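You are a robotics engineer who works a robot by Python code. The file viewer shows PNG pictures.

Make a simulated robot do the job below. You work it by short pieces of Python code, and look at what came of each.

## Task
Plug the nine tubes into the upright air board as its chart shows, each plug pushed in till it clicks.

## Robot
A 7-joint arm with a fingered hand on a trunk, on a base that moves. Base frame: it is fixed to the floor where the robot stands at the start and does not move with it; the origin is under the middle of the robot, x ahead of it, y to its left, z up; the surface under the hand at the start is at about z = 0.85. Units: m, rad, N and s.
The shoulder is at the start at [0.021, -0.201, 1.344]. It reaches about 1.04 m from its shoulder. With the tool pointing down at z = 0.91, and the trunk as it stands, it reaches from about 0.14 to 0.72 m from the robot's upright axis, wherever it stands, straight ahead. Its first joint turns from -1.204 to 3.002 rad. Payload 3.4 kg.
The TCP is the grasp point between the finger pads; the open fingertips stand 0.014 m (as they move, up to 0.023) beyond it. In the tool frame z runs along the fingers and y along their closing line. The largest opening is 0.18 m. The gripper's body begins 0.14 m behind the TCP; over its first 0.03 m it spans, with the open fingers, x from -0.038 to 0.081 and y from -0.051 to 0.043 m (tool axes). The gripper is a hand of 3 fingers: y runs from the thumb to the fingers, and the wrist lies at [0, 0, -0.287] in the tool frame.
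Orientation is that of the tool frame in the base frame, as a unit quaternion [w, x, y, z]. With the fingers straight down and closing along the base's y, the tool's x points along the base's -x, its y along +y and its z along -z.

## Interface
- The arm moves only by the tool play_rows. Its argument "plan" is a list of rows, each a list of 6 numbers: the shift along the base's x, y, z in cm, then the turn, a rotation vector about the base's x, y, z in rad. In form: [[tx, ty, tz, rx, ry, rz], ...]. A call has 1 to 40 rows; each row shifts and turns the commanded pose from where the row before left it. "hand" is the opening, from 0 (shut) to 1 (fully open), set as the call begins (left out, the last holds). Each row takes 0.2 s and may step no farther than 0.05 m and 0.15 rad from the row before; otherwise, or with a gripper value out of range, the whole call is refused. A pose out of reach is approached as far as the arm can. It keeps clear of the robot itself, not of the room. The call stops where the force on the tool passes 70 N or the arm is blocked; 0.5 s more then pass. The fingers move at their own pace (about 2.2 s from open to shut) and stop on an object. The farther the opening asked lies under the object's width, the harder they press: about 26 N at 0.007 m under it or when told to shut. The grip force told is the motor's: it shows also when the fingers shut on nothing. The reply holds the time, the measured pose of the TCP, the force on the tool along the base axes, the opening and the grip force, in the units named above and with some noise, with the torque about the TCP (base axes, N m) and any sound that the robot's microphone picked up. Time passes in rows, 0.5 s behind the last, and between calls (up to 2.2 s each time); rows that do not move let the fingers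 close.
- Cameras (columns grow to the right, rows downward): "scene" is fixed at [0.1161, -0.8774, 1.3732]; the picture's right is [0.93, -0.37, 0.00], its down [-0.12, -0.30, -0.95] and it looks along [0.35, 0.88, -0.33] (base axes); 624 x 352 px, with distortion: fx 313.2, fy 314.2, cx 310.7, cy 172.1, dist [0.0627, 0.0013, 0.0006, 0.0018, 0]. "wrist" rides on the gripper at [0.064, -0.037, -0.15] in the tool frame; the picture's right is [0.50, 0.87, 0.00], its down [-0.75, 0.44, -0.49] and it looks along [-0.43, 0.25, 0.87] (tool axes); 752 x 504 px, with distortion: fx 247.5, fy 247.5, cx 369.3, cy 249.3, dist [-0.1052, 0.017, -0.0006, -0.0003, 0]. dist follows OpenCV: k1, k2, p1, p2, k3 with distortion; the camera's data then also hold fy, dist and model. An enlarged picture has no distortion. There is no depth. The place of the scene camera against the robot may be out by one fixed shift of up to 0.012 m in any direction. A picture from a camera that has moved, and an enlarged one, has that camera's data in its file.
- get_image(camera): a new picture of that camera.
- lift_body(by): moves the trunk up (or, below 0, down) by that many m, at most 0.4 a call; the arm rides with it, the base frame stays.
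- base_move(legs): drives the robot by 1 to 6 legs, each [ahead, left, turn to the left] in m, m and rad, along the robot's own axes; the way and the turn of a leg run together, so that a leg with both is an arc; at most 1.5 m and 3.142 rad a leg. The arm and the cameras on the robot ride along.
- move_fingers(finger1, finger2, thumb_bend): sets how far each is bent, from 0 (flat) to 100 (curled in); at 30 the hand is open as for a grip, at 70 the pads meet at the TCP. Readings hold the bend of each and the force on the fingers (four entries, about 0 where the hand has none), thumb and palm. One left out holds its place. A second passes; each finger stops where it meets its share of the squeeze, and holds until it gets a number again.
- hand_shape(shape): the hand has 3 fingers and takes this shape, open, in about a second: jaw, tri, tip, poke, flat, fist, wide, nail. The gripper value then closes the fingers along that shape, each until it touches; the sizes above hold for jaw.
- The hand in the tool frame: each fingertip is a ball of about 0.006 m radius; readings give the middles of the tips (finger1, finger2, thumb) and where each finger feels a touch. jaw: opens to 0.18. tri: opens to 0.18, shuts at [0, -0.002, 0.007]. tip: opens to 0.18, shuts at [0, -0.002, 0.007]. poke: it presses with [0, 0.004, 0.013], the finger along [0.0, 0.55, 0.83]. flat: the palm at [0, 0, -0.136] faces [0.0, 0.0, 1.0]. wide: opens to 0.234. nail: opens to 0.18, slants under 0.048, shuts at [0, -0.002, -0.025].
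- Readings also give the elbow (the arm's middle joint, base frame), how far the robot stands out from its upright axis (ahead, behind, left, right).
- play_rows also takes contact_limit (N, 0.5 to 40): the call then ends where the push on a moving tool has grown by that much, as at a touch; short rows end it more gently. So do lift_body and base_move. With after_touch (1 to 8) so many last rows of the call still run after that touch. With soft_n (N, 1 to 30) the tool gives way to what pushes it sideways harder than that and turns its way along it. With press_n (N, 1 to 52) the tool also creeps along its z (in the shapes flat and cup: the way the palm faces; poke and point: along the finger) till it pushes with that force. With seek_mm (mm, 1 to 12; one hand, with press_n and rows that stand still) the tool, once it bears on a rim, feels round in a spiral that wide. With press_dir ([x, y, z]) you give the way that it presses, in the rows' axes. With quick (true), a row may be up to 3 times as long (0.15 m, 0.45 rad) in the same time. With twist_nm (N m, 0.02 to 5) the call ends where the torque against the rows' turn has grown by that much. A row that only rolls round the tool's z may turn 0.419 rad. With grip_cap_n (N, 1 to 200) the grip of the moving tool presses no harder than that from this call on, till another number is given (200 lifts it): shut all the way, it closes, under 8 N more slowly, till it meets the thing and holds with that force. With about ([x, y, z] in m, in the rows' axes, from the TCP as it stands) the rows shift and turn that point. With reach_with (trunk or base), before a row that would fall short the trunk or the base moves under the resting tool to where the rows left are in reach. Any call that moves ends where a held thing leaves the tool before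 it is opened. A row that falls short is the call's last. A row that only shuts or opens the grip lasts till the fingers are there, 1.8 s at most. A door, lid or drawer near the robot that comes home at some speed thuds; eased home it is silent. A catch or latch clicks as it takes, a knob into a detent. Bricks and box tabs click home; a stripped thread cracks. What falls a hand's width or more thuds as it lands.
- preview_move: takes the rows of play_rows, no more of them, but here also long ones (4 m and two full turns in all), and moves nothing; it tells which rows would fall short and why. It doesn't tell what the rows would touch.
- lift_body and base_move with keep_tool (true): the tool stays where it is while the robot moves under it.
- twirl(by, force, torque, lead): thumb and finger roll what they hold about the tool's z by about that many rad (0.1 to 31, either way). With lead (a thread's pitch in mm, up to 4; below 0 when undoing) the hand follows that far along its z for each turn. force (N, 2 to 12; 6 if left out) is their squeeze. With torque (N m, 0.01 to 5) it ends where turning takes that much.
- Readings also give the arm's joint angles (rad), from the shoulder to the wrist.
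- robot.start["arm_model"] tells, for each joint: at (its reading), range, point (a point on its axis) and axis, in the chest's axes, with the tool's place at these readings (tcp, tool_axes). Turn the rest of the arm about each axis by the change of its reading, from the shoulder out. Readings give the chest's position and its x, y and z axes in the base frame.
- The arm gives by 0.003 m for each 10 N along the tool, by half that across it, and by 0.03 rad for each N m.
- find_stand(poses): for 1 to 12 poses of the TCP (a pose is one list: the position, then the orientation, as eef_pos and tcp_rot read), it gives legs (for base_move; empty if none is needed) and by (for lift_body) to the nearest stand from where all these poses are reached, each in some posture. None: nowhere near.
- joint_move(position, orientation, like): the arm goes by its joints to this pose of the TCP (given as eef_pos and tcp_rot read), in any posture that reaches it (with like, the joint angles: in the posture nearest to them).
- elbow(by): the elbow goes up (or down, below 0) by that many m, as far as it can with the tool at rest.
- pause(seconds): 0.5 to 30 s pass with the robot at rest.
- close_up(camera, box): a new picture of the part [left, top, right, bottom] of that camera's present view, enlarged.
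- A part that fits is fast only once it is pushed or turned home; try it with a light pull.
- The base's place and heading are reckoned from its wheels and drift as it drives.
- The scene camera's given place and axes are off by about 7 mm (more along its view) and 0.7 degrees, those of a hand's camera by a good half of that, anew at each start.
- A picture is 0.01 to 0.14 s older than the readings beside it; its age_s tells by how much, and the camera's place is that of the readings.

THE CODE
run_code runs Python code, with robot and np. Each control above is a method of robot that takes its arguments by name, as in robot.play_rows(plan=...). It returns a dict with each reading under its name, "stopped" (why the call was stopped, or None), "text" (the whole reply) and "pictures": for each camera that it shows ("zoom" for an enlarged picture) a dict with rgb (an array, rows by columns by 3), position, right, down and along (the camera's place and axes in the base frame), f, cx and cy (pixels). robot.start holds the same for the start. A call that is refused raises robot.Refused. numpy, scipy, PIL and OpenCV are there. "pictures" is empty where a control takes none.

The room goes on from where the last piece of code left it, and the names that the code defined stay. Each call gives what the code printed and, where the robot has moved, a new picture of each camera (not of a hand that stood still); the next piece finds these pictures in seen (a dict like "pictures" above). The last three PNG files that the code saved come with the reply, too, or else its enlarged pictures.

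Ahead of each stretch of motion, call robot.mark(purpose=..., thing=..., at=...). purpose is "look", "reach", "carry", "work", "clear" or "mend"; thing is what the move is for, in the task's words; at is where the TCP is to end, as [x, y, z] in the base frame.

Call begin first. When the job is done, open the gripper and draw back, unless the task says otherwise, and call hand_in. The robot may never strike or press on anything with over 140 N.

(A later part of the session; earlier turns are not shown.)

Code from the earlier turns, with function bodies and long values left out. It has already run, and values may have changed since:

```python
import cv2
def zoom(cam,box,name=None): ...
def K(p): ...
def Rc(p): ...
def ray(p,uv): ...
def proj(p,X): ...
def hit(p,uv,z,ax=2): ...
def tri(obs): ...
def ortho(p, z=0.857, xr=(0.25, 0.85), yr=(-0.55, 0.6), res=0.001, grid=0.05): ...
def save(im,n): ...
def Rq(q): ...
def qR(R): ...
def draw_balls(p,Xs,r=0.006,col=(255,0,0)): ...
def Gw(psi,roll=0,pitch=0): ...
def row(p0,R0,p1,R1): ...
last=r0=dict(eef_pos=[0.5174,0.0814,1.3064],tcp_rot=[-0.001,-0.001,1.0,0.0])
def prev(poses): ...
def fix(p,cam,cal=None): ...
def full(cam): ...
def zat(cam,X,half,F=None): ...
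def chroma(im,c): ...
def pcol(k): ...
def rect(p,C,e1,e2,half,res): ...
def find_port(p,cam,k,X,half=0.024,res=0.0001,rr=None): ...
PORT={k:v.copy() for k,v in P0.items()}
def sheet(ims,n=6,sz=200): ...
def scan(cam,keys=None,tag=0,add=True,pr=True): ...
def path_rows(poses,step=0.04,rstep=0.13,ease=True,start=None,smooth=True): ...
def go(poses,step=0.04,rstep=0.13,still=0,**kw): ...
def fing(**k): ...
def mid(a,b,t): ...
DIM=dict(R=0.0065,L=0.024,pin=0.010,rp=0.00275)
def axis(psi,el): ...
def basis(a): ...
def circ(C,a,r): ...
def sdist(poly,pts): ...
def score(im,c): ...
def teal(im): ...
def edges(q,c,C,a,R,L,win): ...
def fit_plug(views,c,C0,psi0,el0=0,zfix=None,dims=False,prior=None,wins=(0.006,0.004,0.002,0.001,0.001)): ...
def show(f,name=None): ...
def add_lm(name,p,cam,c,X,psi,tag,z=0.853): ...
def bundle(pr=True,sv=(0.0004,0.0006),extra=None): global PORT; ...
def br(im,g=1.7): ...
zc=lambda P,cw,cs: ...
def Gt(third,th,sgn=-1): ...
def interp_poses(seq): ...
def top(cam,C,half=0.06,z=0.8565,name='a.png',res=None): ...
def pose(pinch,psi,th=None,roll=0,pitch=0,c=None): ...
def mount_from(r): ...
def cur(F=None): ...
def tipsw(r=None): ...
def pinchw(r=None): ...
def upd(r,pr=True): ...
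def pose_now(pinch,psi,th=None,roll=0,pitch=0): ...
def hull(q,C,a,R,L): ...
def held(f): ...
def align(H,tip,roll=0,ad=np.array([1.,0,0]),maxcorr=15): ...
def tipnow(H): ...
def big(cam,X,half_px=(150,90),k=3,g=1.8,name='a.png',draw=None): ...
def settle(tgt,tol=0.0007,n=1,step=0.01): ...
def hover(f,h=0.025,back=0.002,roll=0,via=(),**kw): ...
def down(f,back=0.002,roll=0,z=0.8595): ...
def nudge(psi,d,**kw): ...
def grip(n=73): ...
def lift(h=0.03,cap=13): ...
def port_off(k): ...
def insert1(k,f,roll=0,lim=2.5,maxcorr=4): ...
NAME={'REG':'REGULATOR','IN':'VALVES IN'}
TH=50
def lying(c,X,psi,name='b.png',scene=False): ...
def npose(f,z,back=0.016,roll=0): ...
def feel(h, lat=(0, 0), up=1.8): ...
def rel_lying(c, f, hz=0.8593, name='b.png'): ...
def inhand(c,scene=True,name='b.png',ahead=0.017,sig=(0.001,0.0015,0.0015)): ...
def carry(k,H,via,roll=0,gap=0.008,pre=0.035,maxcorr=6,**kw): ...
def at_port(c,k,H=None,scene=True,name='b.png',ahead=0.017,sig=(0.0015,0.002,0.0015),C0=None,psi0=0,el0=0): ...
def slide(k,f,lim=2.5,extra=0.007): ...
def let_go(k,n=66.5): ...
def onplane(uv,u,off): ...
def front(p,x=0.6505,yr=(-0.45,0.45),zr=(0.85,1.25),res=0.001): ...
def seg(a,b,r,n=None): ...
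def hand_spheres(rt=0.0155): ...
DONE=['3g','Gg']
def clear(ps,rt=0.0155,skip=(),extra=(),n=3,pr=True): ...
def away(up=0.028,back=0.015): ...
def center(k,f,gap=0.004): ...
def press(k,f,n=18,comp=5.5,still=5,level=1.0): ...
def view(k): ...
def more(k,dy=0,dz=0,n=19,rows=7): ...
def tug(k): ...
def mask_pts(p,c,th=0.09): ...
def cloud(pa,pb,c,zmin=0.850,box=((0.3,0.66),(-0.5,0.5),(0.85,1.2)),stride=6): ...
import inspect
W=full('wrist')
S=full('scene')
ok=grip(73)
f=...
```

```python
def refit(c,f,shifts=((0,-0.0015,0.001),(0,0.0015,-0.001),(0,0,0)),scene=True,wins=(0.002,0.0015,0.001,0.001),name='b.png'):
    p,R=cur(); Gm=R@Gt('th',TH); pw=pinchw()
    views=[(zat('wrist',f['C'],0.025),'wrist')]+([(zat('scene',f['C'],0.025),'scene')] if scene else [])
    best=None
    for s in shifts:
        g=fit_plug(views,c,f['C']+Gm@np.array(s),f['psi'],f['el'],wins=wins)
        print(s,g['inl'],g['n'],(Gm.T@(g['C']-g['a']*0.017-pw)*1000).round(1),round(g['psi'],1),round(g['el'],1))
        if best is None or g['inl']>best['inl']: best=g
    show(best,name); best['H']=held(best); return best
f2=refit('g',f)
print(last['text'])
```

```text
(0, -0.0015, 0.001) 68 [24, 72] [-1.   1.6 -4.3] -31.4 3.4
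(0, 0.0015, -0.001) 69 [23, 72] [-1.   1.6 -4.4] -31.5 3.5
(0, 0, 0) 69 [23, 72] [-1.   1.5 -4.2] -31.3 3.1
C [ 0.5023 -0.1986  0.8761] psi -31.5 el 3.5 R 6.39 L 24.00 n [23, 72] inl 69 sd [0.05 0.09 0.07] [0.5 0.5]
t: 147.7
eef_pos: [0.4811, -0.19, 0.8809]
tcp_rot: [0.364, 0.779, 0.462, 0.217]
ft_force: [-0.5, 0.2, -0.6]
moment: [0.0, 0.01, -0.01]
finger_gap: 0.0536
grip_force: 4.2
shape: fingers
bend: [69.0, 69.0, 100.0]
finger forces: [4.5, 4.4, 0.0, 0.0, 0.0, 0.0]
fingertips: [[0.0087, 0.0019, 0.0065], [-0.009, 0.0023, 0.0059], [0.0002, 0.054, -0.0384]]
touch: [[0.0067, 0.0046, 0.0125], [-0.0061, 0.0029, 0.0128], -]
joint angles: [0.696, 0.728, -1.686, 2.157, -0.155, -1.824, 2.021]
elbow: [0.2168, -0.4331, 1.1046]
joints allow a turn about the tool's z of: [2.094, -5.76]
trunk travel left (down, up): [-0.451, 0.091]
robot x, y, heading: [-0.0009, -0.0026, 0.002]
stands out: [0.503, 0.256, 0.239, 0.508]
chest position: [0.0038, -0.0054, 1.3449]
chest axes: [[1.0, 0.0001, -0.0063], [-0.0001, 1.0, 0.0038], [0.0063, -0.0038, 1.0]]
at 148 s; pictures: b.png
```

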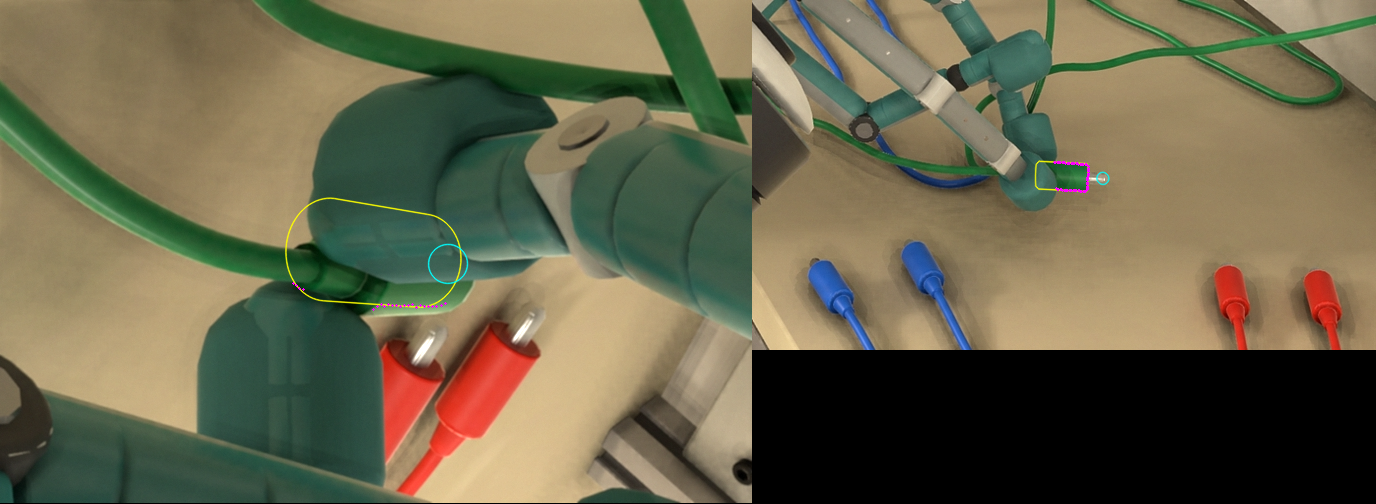

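```python
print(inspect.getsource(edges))
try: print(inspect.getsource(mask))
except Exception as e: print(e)
grip(73)
f=inhand('g',scene=True)
H=f['H']
via=[(0.475,-0.225,0.93,-20),(0.50,-0.26,1.02,-8),(0.54,-0.272,1.09,0)]
st=align(H,PORT['Cg']-[0.009,0,0],0,maxcorr=5)
print(prev([pose(v[:3],v[3]) for v in via]+[st])['text'])
clear(st)
```

```text
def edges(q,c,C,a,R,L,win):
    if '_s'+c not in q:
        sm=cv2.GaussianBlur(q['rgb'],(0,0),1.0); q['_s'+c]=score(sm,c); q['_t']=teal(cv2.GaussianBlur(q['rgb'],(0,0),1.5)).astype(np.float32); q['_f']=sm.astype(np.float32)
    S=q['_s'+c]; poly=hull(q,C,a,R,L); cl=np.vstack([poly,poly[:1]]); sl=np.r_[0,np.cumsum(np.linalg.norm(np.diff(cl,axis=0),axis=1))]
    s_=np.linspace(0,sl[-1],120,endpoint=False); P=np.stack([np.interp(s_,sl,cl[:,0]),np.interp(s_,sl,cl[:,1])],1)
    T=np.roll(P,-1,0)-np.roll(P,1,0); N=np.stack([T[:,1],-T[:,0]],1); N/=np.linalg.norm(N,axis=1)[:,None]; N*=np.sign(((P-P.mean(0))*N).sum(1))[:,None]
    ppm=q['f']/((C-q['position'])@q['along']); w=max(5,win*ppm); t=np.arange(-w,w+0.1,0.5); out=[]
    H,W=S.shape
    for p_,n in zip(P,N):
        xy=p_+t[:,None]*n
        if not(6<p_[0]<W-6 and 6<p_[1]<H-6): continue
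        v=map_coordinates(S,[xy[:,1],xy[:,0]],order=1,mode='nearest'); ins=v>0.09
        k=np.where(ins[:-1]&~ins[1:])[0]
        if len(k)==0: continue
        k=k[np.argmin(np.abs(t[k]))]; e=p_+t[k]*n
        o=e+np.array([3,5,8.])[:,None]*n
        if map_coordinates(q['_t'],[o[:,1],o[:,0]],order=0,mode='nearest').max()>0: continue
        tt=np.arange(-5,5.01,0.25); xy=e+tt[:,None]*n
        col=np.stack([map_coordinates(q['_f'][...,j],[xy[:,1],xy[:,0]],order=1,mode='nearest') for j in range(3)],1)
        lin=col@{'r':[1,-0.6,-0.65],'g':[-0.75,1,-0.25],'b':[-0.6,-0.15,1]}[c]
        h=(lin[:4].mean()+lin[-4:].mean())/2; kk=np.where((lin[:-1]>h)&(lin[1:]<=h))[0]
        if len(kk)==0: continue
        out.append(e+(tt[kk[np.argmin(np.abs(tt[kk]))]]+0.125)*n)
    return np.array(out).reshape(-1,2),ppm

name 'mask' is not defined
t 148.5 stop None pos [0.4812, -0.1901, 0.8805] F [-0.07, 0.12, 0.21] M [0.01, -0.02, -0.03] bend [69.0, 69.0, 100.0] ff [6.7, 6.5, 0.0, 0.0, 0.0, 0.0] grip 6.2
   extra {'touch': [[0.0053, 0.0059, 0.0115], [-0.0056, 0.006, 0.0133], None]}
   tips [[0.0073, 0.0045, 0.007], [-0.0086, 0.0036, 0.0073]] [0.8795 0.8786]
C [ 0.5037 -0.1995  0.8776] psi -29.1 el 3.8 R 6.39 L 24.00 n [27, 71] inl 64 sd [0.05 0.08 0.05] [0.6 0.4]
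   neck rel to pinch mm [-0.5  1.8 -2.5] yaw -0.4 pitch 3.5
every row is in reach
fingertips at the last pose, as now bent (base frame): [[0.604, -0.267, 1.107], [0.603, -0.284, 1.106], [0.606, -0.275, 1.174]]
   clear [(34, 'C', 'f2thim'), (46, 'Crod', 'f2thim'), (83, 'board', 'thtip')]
at 149 s; pictures: scene, wrist, b.png
```

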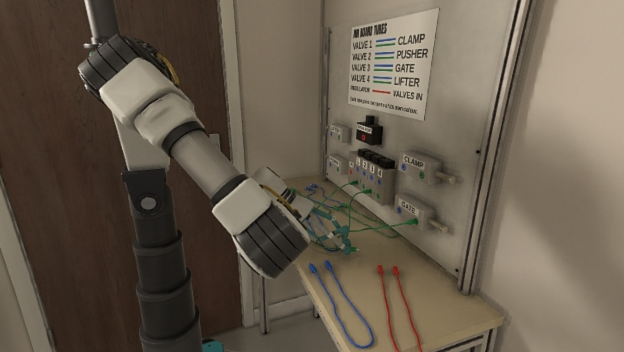

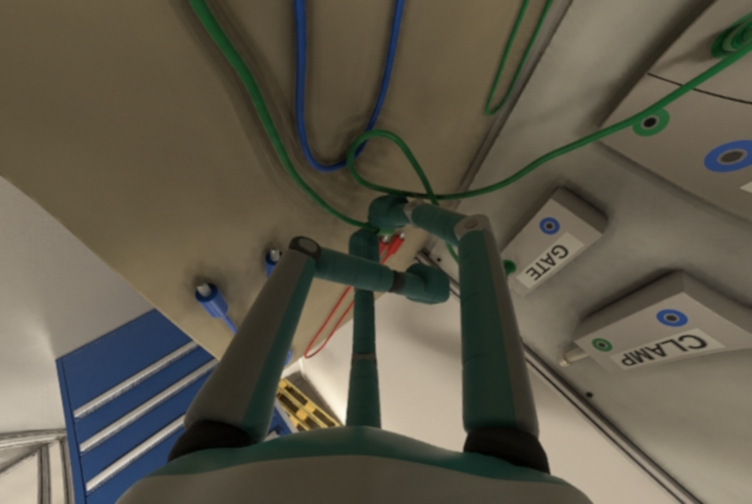

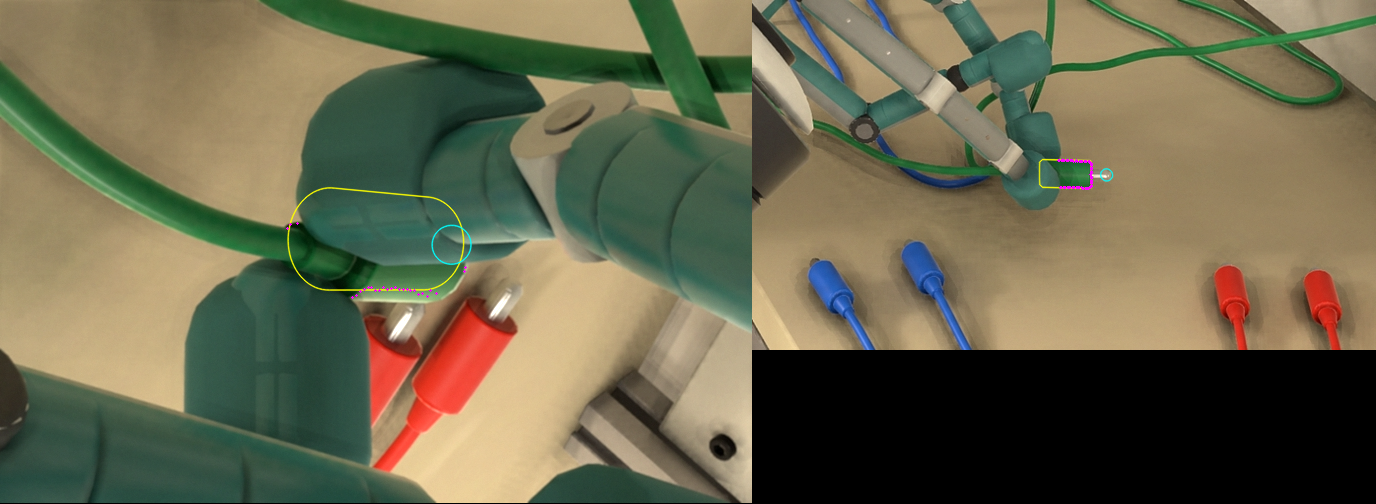

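```python
k='Cg'
if carry(k,H,via,gap=0.009,maxcorr=5):
    f=at_port('g',k,H,scene=True)
```

```text
t 153.8 stop None pos [0.5949, -0.2752, 1.1079] F [0.1, 0.1, 0.4] M [0.02, -0.02, 0.01] bend [69.0, 70.0, 100.0] ff [4.8, 5.0, 0.0, 0.0, 0.0, 0.1] grip 4.7
   extra {'touch': [[0.0042, 0.004, 0.0069], [-0.0029, 0.004, 0.0073], None]}
   err mm [-0.4 -1.4  1.5] deg [-0.06  0.21 -0.16] q [0.401, 0.031, -0.005, 2.29, 0.026, -1.88, 0.021]
   tips [[0.008, 0.003, 0.007], [-0.0068, 0.0021, 0.0067]] elbow [0.2007, -0.2141, 1.0064]
   view offset mm [ 0.  -0.3  2. ] ['Cb', 'Gg', 'Gb']
C [ 0.6208 -0.2728  1.1094] psi -5.0 el 9.6 R 6.40 L 24.00 n [45, 24] inl 58 sd [0.06 0.12 0.22] [1.  1.7]
   neck rel to pinch [1.9 2.1 1.9] tip - port mm [-8.7 -3.   9.3]
at 154 s; pictures: scene, wrist, b.png
```

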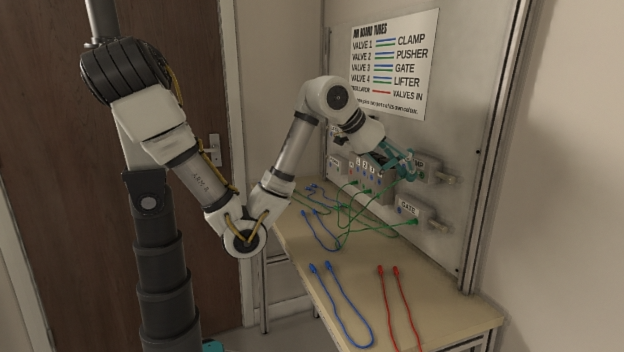

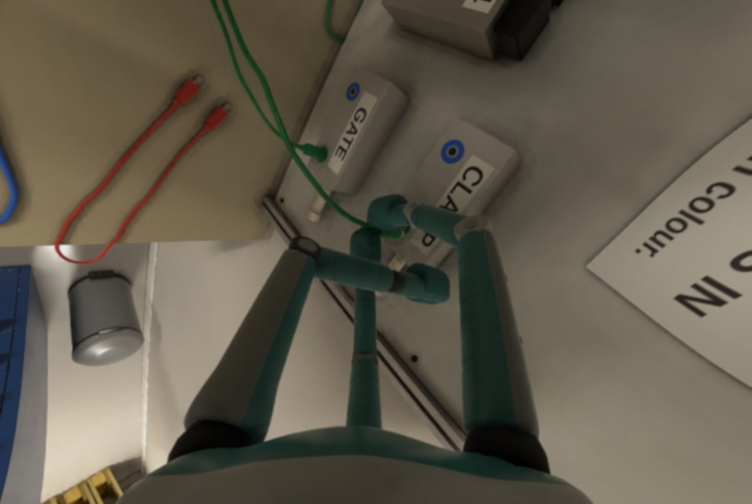

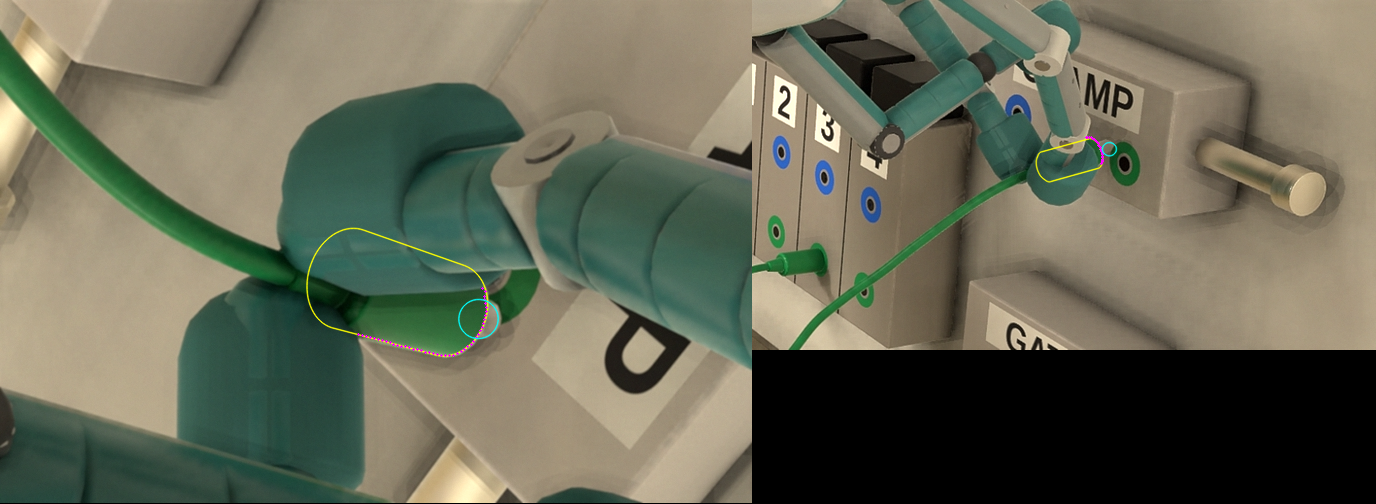

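```python
robot.mark(purpose='work',thing='plug into port '+NAME[k],at=[float(x) for x in PORT[k]-[0.035,0,0]])
t=align(f['H'],PORT[k]+f['d']-[0.005,0,0],maxcorr=9); clear(t)
go([t],step=0.006,still=1)
f=at_port('g',k,f['H'],scene=True)
```

```text
clear [(29, 'C', 'f2thim'), (41, 'Crod', 'f2thim'), (75, 'board', 'thtip')]
t 154.7 stop None pos [0.5982, -0.2739, 1.1016] F [-1.1, -0.1, -1.1] M [0.0, -0.01, 0.0] bend [69.0, 70.0, 100.0] ff [4.8, 5.0, 0.1, 0.0, 0.1, 0.1] grip 4.8
   extra {'touch': [[0.0033, 0.0042, 0.0067], [-0.0036, 0.0037, 0.007], None]}
   err mm [ 0.2  0.5 -2.1] deg [0.05 0.06 0.31] q [0.457, 0.051, 0.019, 2.238, 0.106, -1.963, -0.01]
   view offset mm [0.  0.4 0.8] ['Cb', 'Gg', 'Gb']
C [ 0.6228 -0.271   1.1009] psi 1.8 el 11.5 R 6.40 L 24.00 n [40, 0] inl 38 sd [1.51 0.44 0.65] [2.1 3.7]
   neck rel to pinch [ 0.8  1.2 -0.3] tip - port mm [-6.8  1.4  1.5]
at 155 s; pictures: scene, wrist, b.png
```

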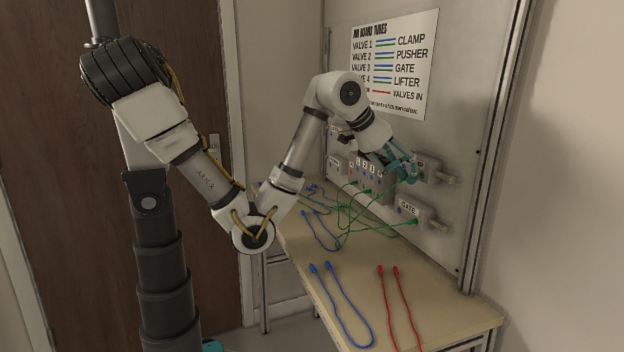

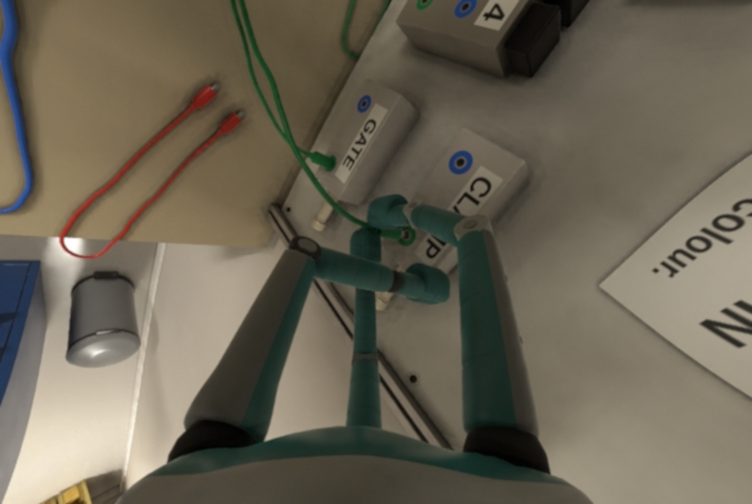

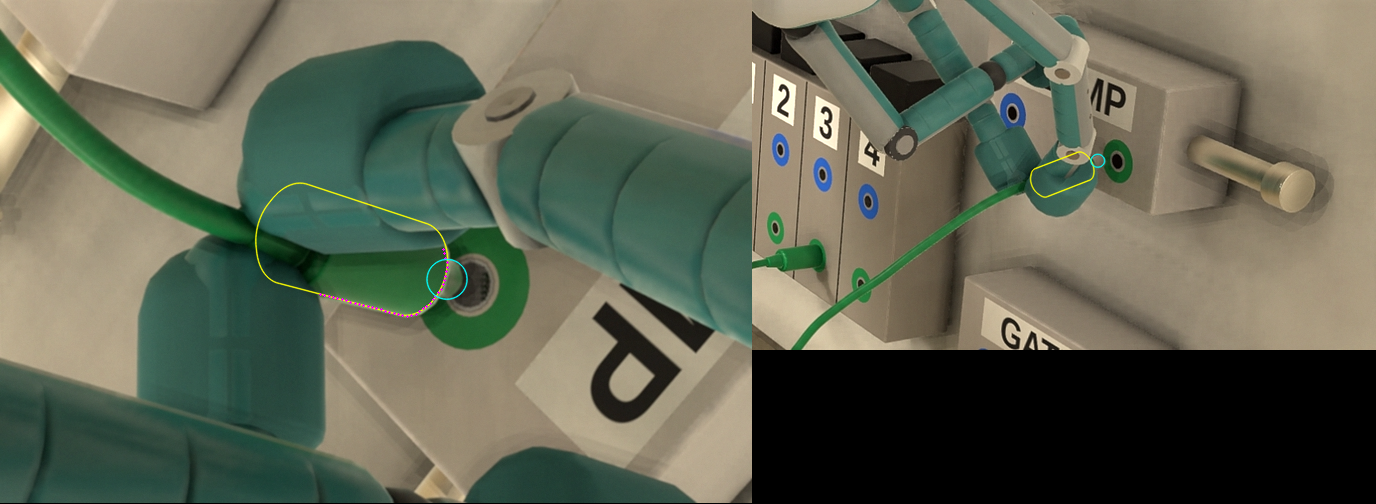

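```python
def pinview(k,f,kk=8):
    ims=[]
    for cam,hp in (('scene',(45,35)),('wrist',(110,85))):
        p=fix(zat(cam,PORT[k]-[0.004,0,0],0.02),cam)
        if cam=='wrist': p['position']=p['position']-f['d']
        im=br(p['rgb'],1.8); u,v=proj(p,PORT[k]-[0.004,0,0])[0].astype(int)
        s=560/(2*hp[1]); crop=cv2.resize(im[v-hp[1]:v+hp[1],u-hp[0]:u+hp[0]],None,fx=s,fy=s,interpolation=cv2.INTER_CUBIC)
        def P(X): q=proj(p,X)[0]; return (q-[u-hp[0],v-hp[1]]+0.5)*s-0.5
        for t in (0,0.002,0.004,0.006,0.008,0.010,0.012):
            cv2.circle(crop,tuple(np.round(P(PORT[k]-[t,0,0])).astype(int).tolist()),2,(255,255,0),-1)
        c_=f['tip']-f['a']*DIM['rp']; ppm=p['f']/((c_-p['position'])@p['along'])*s
        cv2.circle(crop,tuple(np.round(P(c_)).astype(int).tolist()),int(DIM['rp']*ppm),(0,255,255),1)
        ims.append(crop[:560]); PV[cam]=(p,u-hp[0],v-hp[1],s)
    save(np.hstack(ims),'a.png'); print('split at',ims[0].shape[1])
PV={}
print(DIM)
pinview(k,f)
```

```text
{'R': 0.0064, 'L': 0.024, 'pin': 0.01, 'rp': 0.00275}
split at 720
at 155 s; pictures: a.png
```

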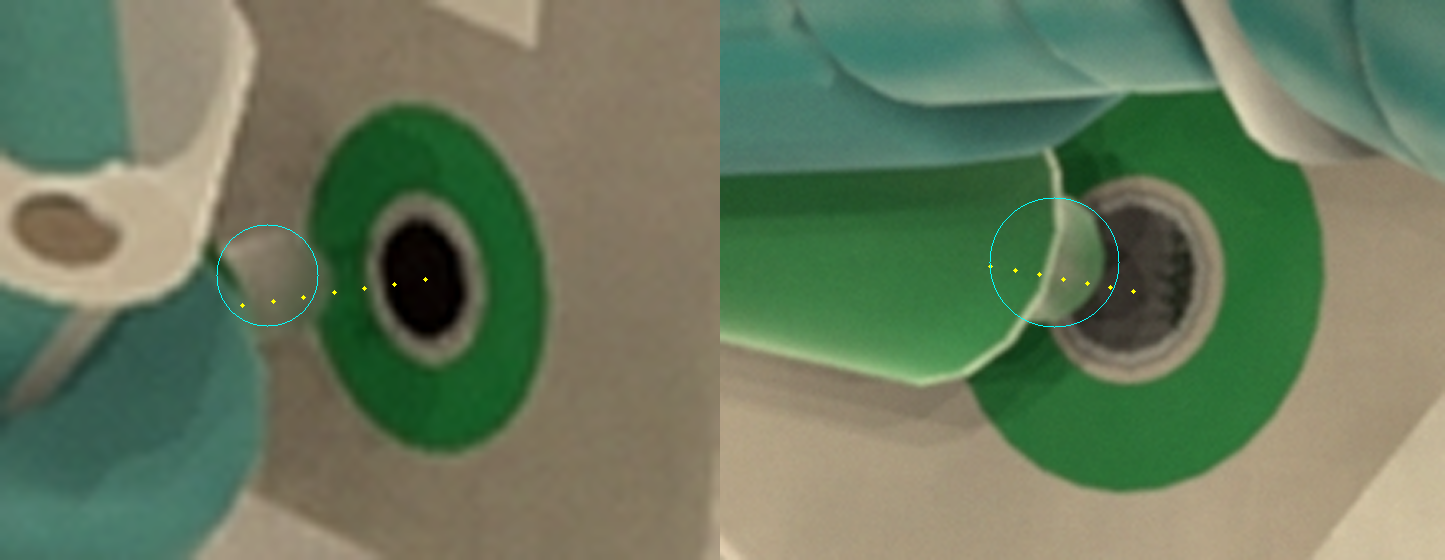

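```python
def pv_tri(k,sc,wr,hole_s=None,hole_w=None):
    obs=[]
    for cam,uv,hl,off in (('scene',sc,hole_s,0),('wrist',wr,hole_w,720)):
        p,u0,v0,s=PV[cam]; q=(np.array(uv,float)-[off,0]+0.5)/s-0.5+[u0,v0]
        if hl is not None:
            h=(np.array(hl,float)-[off,0]+0.5)/s-0.5+[u0,v0]; q=q+proj(p,PORT[k])[0]-h
        obs.append((p,q))
    o=tri(obs); print(o); return o
o=pv_tri(k,(283,279),(1040,260),(425,279),(1128,280))
print((np.array(o[0] if isinstance(o,tuple) else o)-PORT[k])*1000)
```

```text
(array([ 0.6421, -0.2711,  1.1046]), [0.00012049501385904635, 0.00012049501385876024])
[-9.04    0.6086  0.7883]
at 155 s; pictures: none, as the robot has not moved
```

```python
f['a']=axis(0,np.radians(7)); f['tip']=o[0]+f['a']*DIM['rp']
slide(k,f)
H=f['H']
f=at_port('g',k,H,scene=True); pinview(k,f)
```

```text
t 156.6 stop stopped in row 7: the force on the tool changed by as much as was asked; the commanded pose now lies on the row's line, as far along as the tool got pos [0.6089, -0.2742, 1.1025] F [0.2, -0.3, -0.4] M [0.03, 0.02, -0.02] bend [70.0, 70.0, 100.0] ff [5.5, 5.6, 0.0, 0.0, 0.0, 0.0] grip 6.1
   extra {'touch': [[0.0042, 0.0035, 0.0065], [-0.0036, 0.0031, 0.007], None], 'stopped in row 7': "the force on the tool changed by as much as was asked; the commanded pose now lies on the row's line, as far along as the tool got"}
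   tips [[0.0078, 0.0019, 0.0065], [-0.0077, 0.0026, 0.0061]]
   view offset mm [ 0.  -0.7  1.5] ['Cb', 'Gg', 'Gb']
C [ 0.6337 -0.2718  1.0994] psi -3.0 el 5.2 R 6.40 L 24.00 n [44, 6] inl 47 sd [0.18 0.23 0.46] [1.5 3. ]
   neck rel to pinch [2.6 2.5 1.2] tip - port mm [ 4.5 -1.2 -2.4]
split at 720
at 157 s; pictures: scene, wrist, b.png, a.png
```

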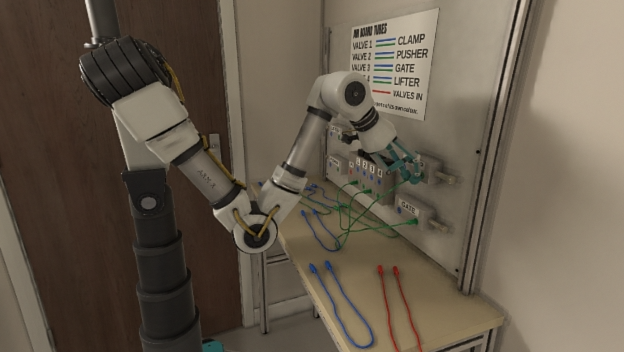

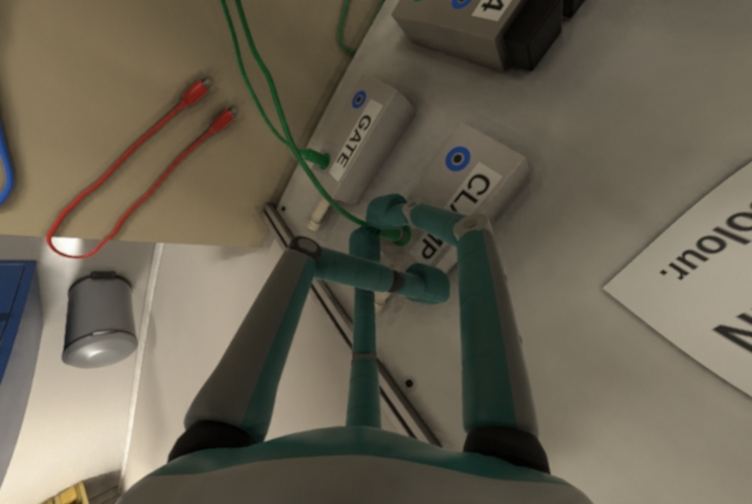

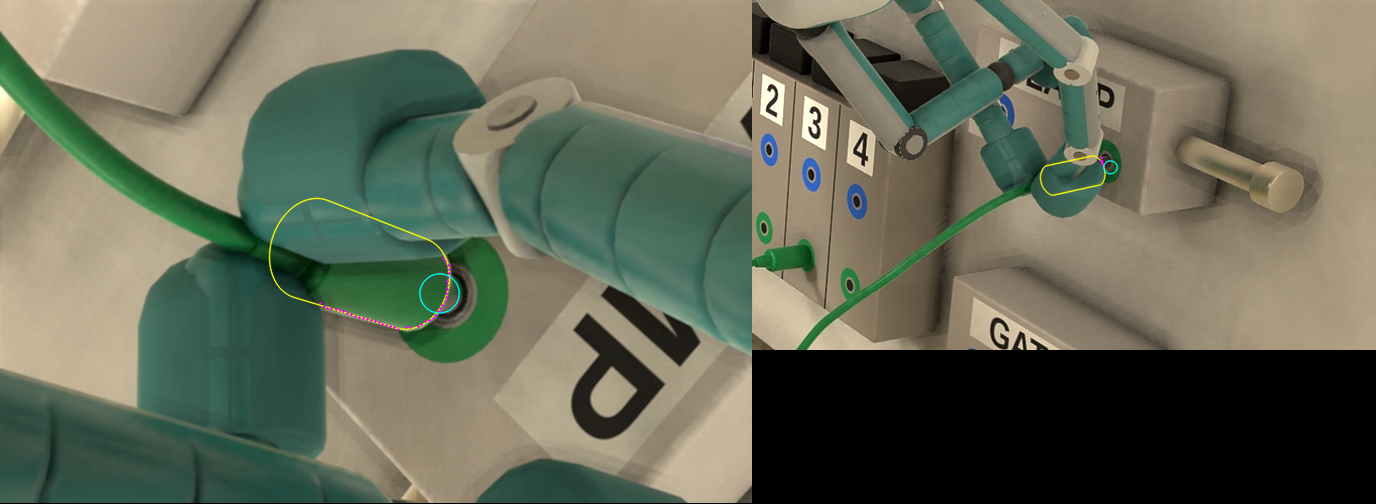

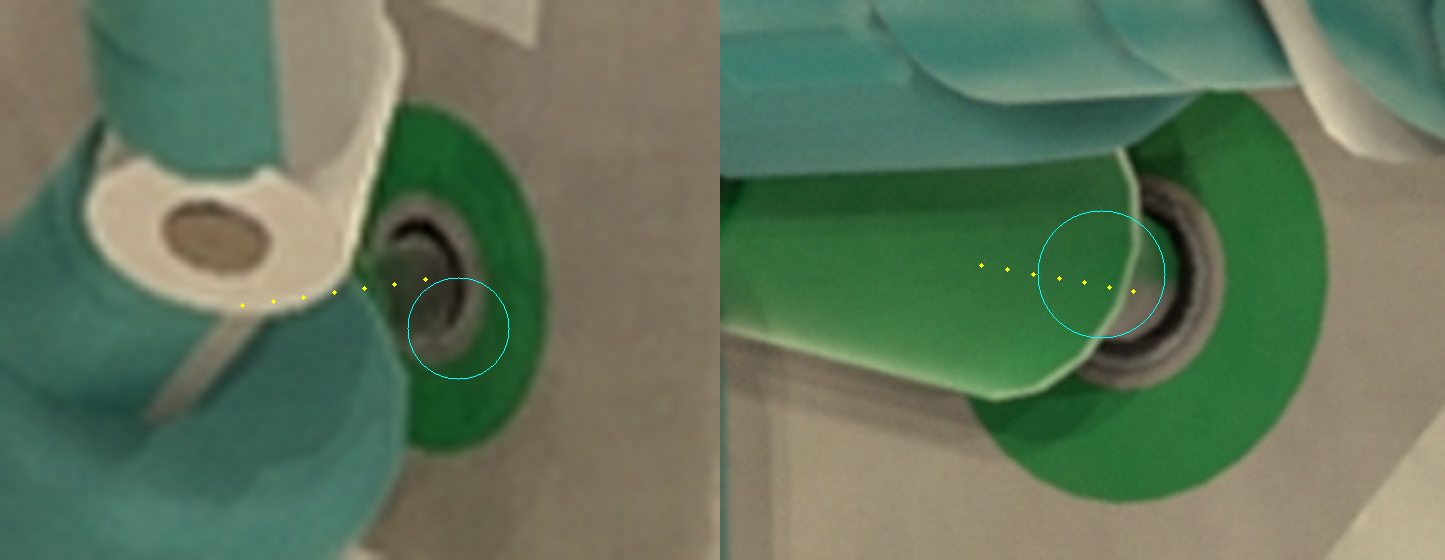

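```python
def in_port(c,k,H,scene=True,name='b.png',ahead=0.017):
    d=port_off(k); p,R=cur(); p=p-d; Gm=R@Gt('th',TH); pw=pinchw()-d
    a=R@H['a']; C0=p+R@H['C']; psi0=np.degrees(np.arctan2(a[1],a[0])); el0=np.degrees(np.arcsin(a[2]))
    pz=zat('wrist',C0+[0.005,0,0],0.025); pz['position']=pz['position']-d
    views=[(pz,'wrist')]+([(zat('scene',C0,0.025),'scene')] if scene else [])
    def pri(z):
        a=axis(z[3],z[4]); N=z[:3]-a*ahead-pw; T=z[:3]+a*0.019-PORT[k]
        return [(Gm[:,1]@N)/0.0015,(Gm[:,2]@N)/0.002,(Gm[:,0]@N)/0.0015,T[1]/0.0004,T[2]/0.0004]
    f=fit_plug(views,c,C0,psi0,el0,prior=pri); show(f,name)
    f['d']=d; f['H']=dict(tip=R.T@(f['tip']-p),a=R.T@f['a'],C=R.T@(f['C']-p))
    print('   neck rel to pinch',(Gm.T@(f['C']-f['a']*ahead-pw)*1000).round(1),'tip - port mm',((f['tip']-PORT[k])*1000).round(1)); return f
f=in_port('g',k,H)
```

```text
view offset mm [ 0.  -0.7  1.5] ['Cb', 'Gg', 'Gb']
C [ 0.6339 -0.2723  1.0983] psi 1.5 el 15.0 R 6.40 L 24.00 n [43, 7] inl 41 sd [0.21 0.13 0.23] [0.9 1.6]
   neck rel to pinch [ 3.8  0.6 -2.6] tip - port mm [ 4.1 -0.   0.2]
at 157 s; pictures: b.png
```

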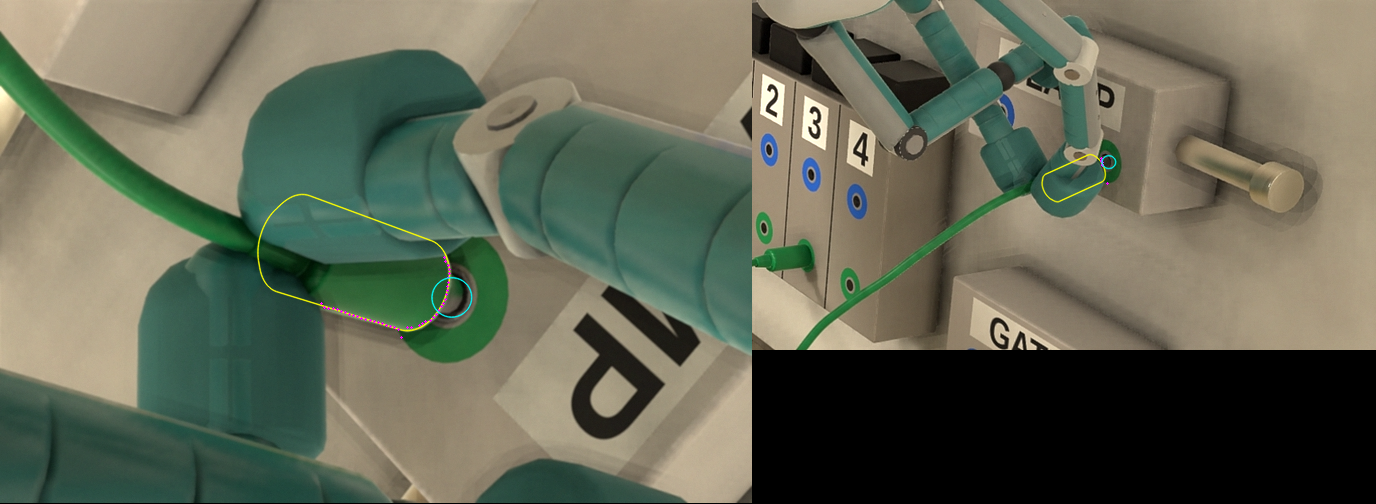

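```python
print((pinchw()-f['d']-PORT[k])*1000)
h=press(k,f,n=20,comp=5.5,still=6,level=0.8); print(h)
view(k)
```

```text
[-36.8939  -1.7629  -6.7555]
   level by [0.8 7.9]
t 159.5 stop None pos [0.6229, -0.2744, 1.1161] F [-12.57, 0.15, -1.19] M [-0.01, 0.14, 0.02] bend [71.0, 72.0, 100.0] ff [10.0, 9.6, 0.0, 0.0, 0.0, 0.0] grip 10.1
   extra {'touch': [[0.0058, -0.0055, 0.0076], [-0.004, -0.0057, 0.008], None]}
   tips [[0.0086, -0.0077, 0.0037], [-0.0074, -0.0089, 0.0023]] pinch-port [-32.3  -2.5   3.5]
None
at 159 s; pictures: scene, wrist, a.png, b.png
```

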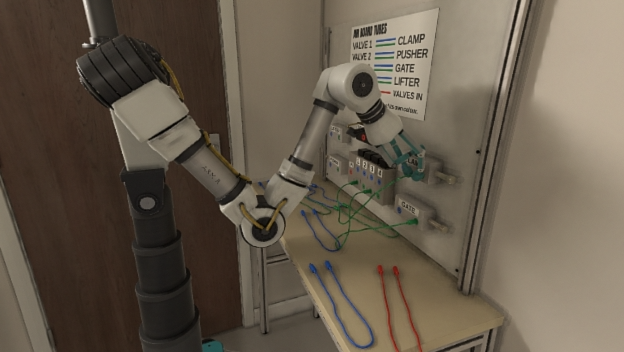

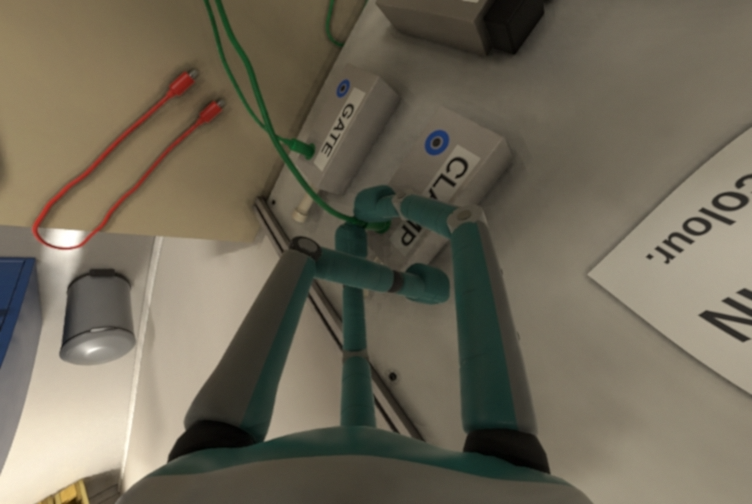

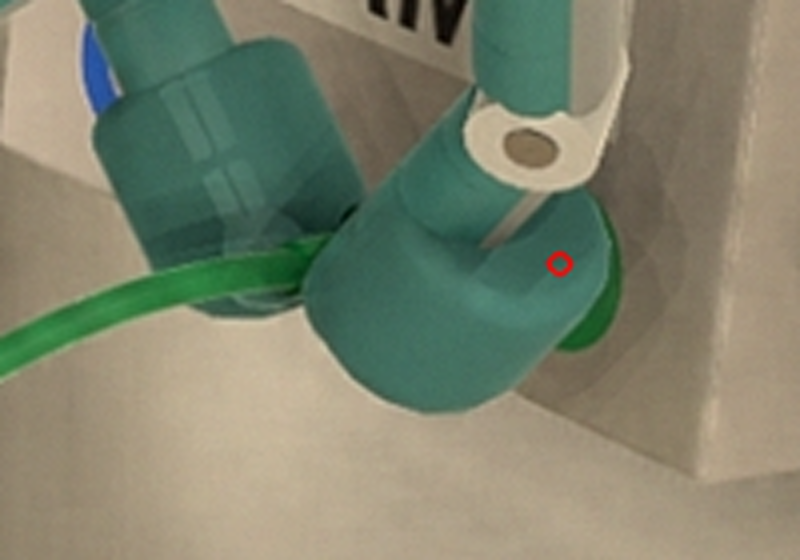

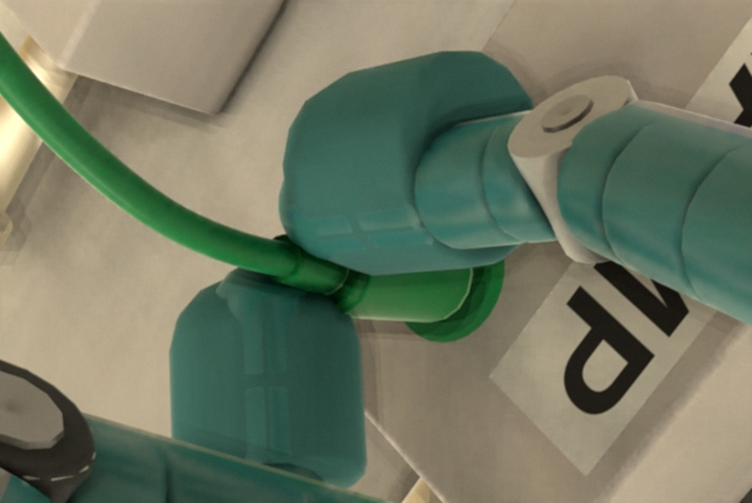

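```python
def seat(c,k,depth=0.007,scene=False,name='b.png'):
    d=port_off(k); C0=PORT[k]+[depth-0.022,0,0]
    pz=zat('wrist',C0,0.025); pz['position']=pz['position']-d
    views=[(pz,'wrist')]+([(zat('scene',C0,0.025),'scene')] if scene else [])
    def pri(z):
        a=axis(z[3],z[4]); T=z[:3]+a*0.019-PORT[k]
        return [T[1]/0.0003,T[2]/0.0003,z[3]/0.08,z[4]/0.08]
    f=fit_plug(views,c,C0,0,0,prior=pri,wins=(0.004,0.002,0.001,0.001)); show(f,name)
    print('   depth mm',((f['tip']-PORT[k])*1000).round(1),'pinch-port',((pinchw()-d-PORT[k])*1000).round(1)); return f
g=seat('g',k)
```

```text
view offset mm [ 0.  -0.4  1.2] ['Cb', 'Gg', 'Gb']
C [ 0.644  -0.2721  1.1031] psi 1.7 el 2.0 R 6.40 L 24.00 n [38] inl 26 sd [1.24 0.64 1.13] [2.1 3.2]
   depth mm [14.8  0.3  0. ] pinch-port [-32.3  -2.1   2.3]
at 159 s; pictures: b.png
```

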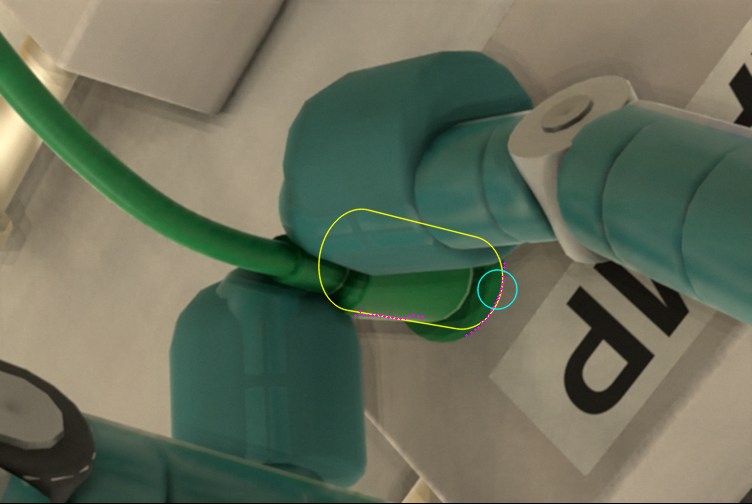

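```python
h=more(k,dy=0.5,dz=0,n=20,rows=6); print(h)
view(k)
```

```text
t 161.3 stop None pos [0.6277, -0.2742, 1.1145] F [-15.76, 0.04, -0.69] M [0.03, 0.12, 0.01] bend [71.0, 72.0, 100.0] ff [9.2, 9.3, 0.1, 0.0, 0.0, 0.1] grip 9.7
   extra {'touch': [[0.0064, -0.0056, 0.0076], [-0.0052, -0.0068, 0.0075], None], 'heard': 'snap'}
   tips [[0.0088, -0.0088, 0.0046], [-0.0074, -0.0089, 0.0023]] pinch-port [-28.1  -1.1   3.7]
snap
at 161 s; pictures: scene, wrist, a.png, b.png
```

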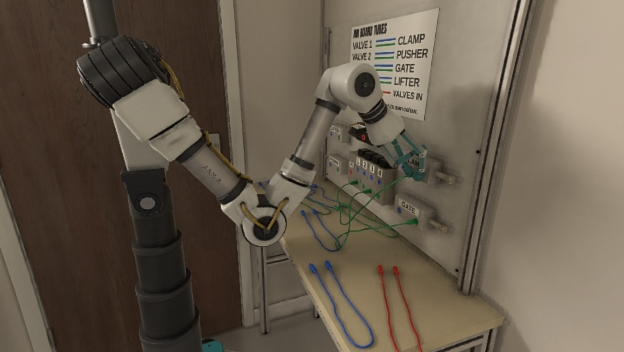

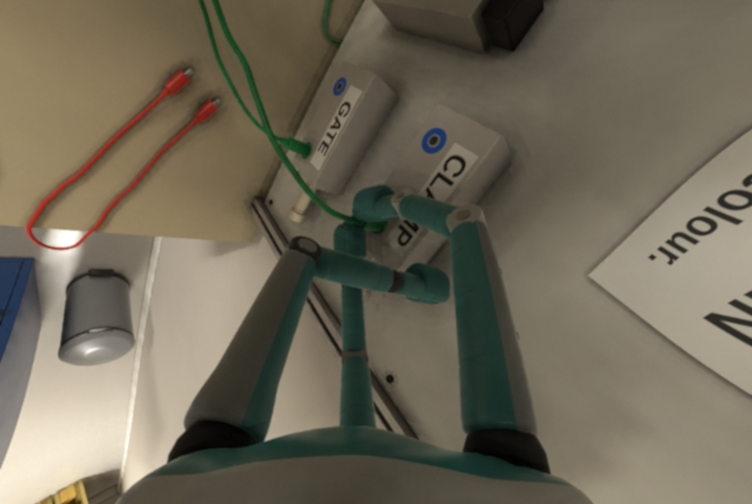

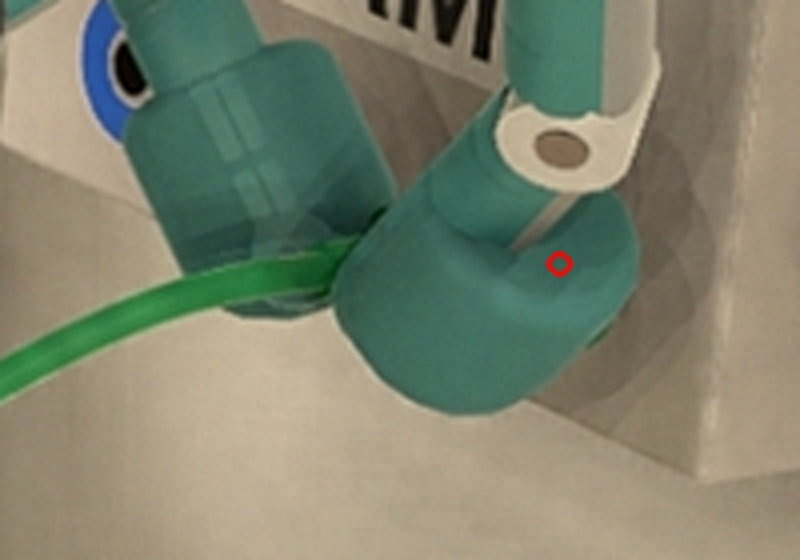

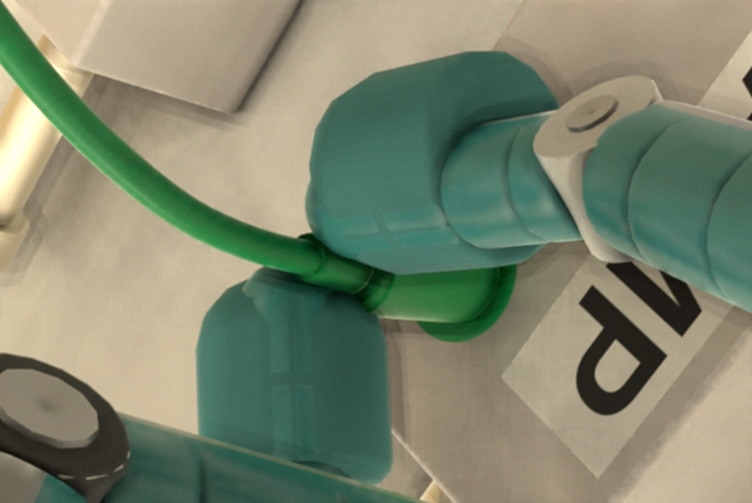

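```python
tug(k); let_go(k); DONE.append(k)
view(k)
def tablemap(name='c.png',xr=(0.3,0.72),yr=(-0.4,0.5),res=0.0007):
    # scene mosaic of the table top
    F=full('scene'); out=None
    for X in [(0.5,-0.2),(0.5,0.15)]:
        pass
    a=zoom('scene',[255,150,435,300]); save(cv2.resize(br(a['rgb'],1.5),None,fx=2.2,fy=2.2,interpolation=cv2.INTER_CUBIC),name); return a
a=tablemap()
```

```text
t 162.8 stop None pos [0.6108, -0.2728, 1.1096] F [2.51, -0.2, -1.34] M [0.0, 0.01, -0.01] bend [70.0, 70.0, 100.0] ff [1.8, 1.2, 0.0, 0.0, 0.1, 0.0] grip 1.7
   extra {'touch': [[0.0022, 0.0039, 0.0086], [-0.0025, 0.0029, 0.0092], None]}
   tips [[0.0069, 0.0034, 0.0058], [-0.0068, 0.0007, 0.0063]] pinch-port [-34.7  -0.3   3.6]
t 163.8 stop None pos [0.6099, -0.2738, 1.1105] F [0.46, 0.01, -0.24] M [0.02, -0.03, 0.02] bend [66.0, 66.0, 100.0] ff [0.1, 0.0, 0.0, 0.0, 0.1, 0.1] grip 0.0
at 164 s; pictures: scene, wrist, a.png, b.png, c.png
```

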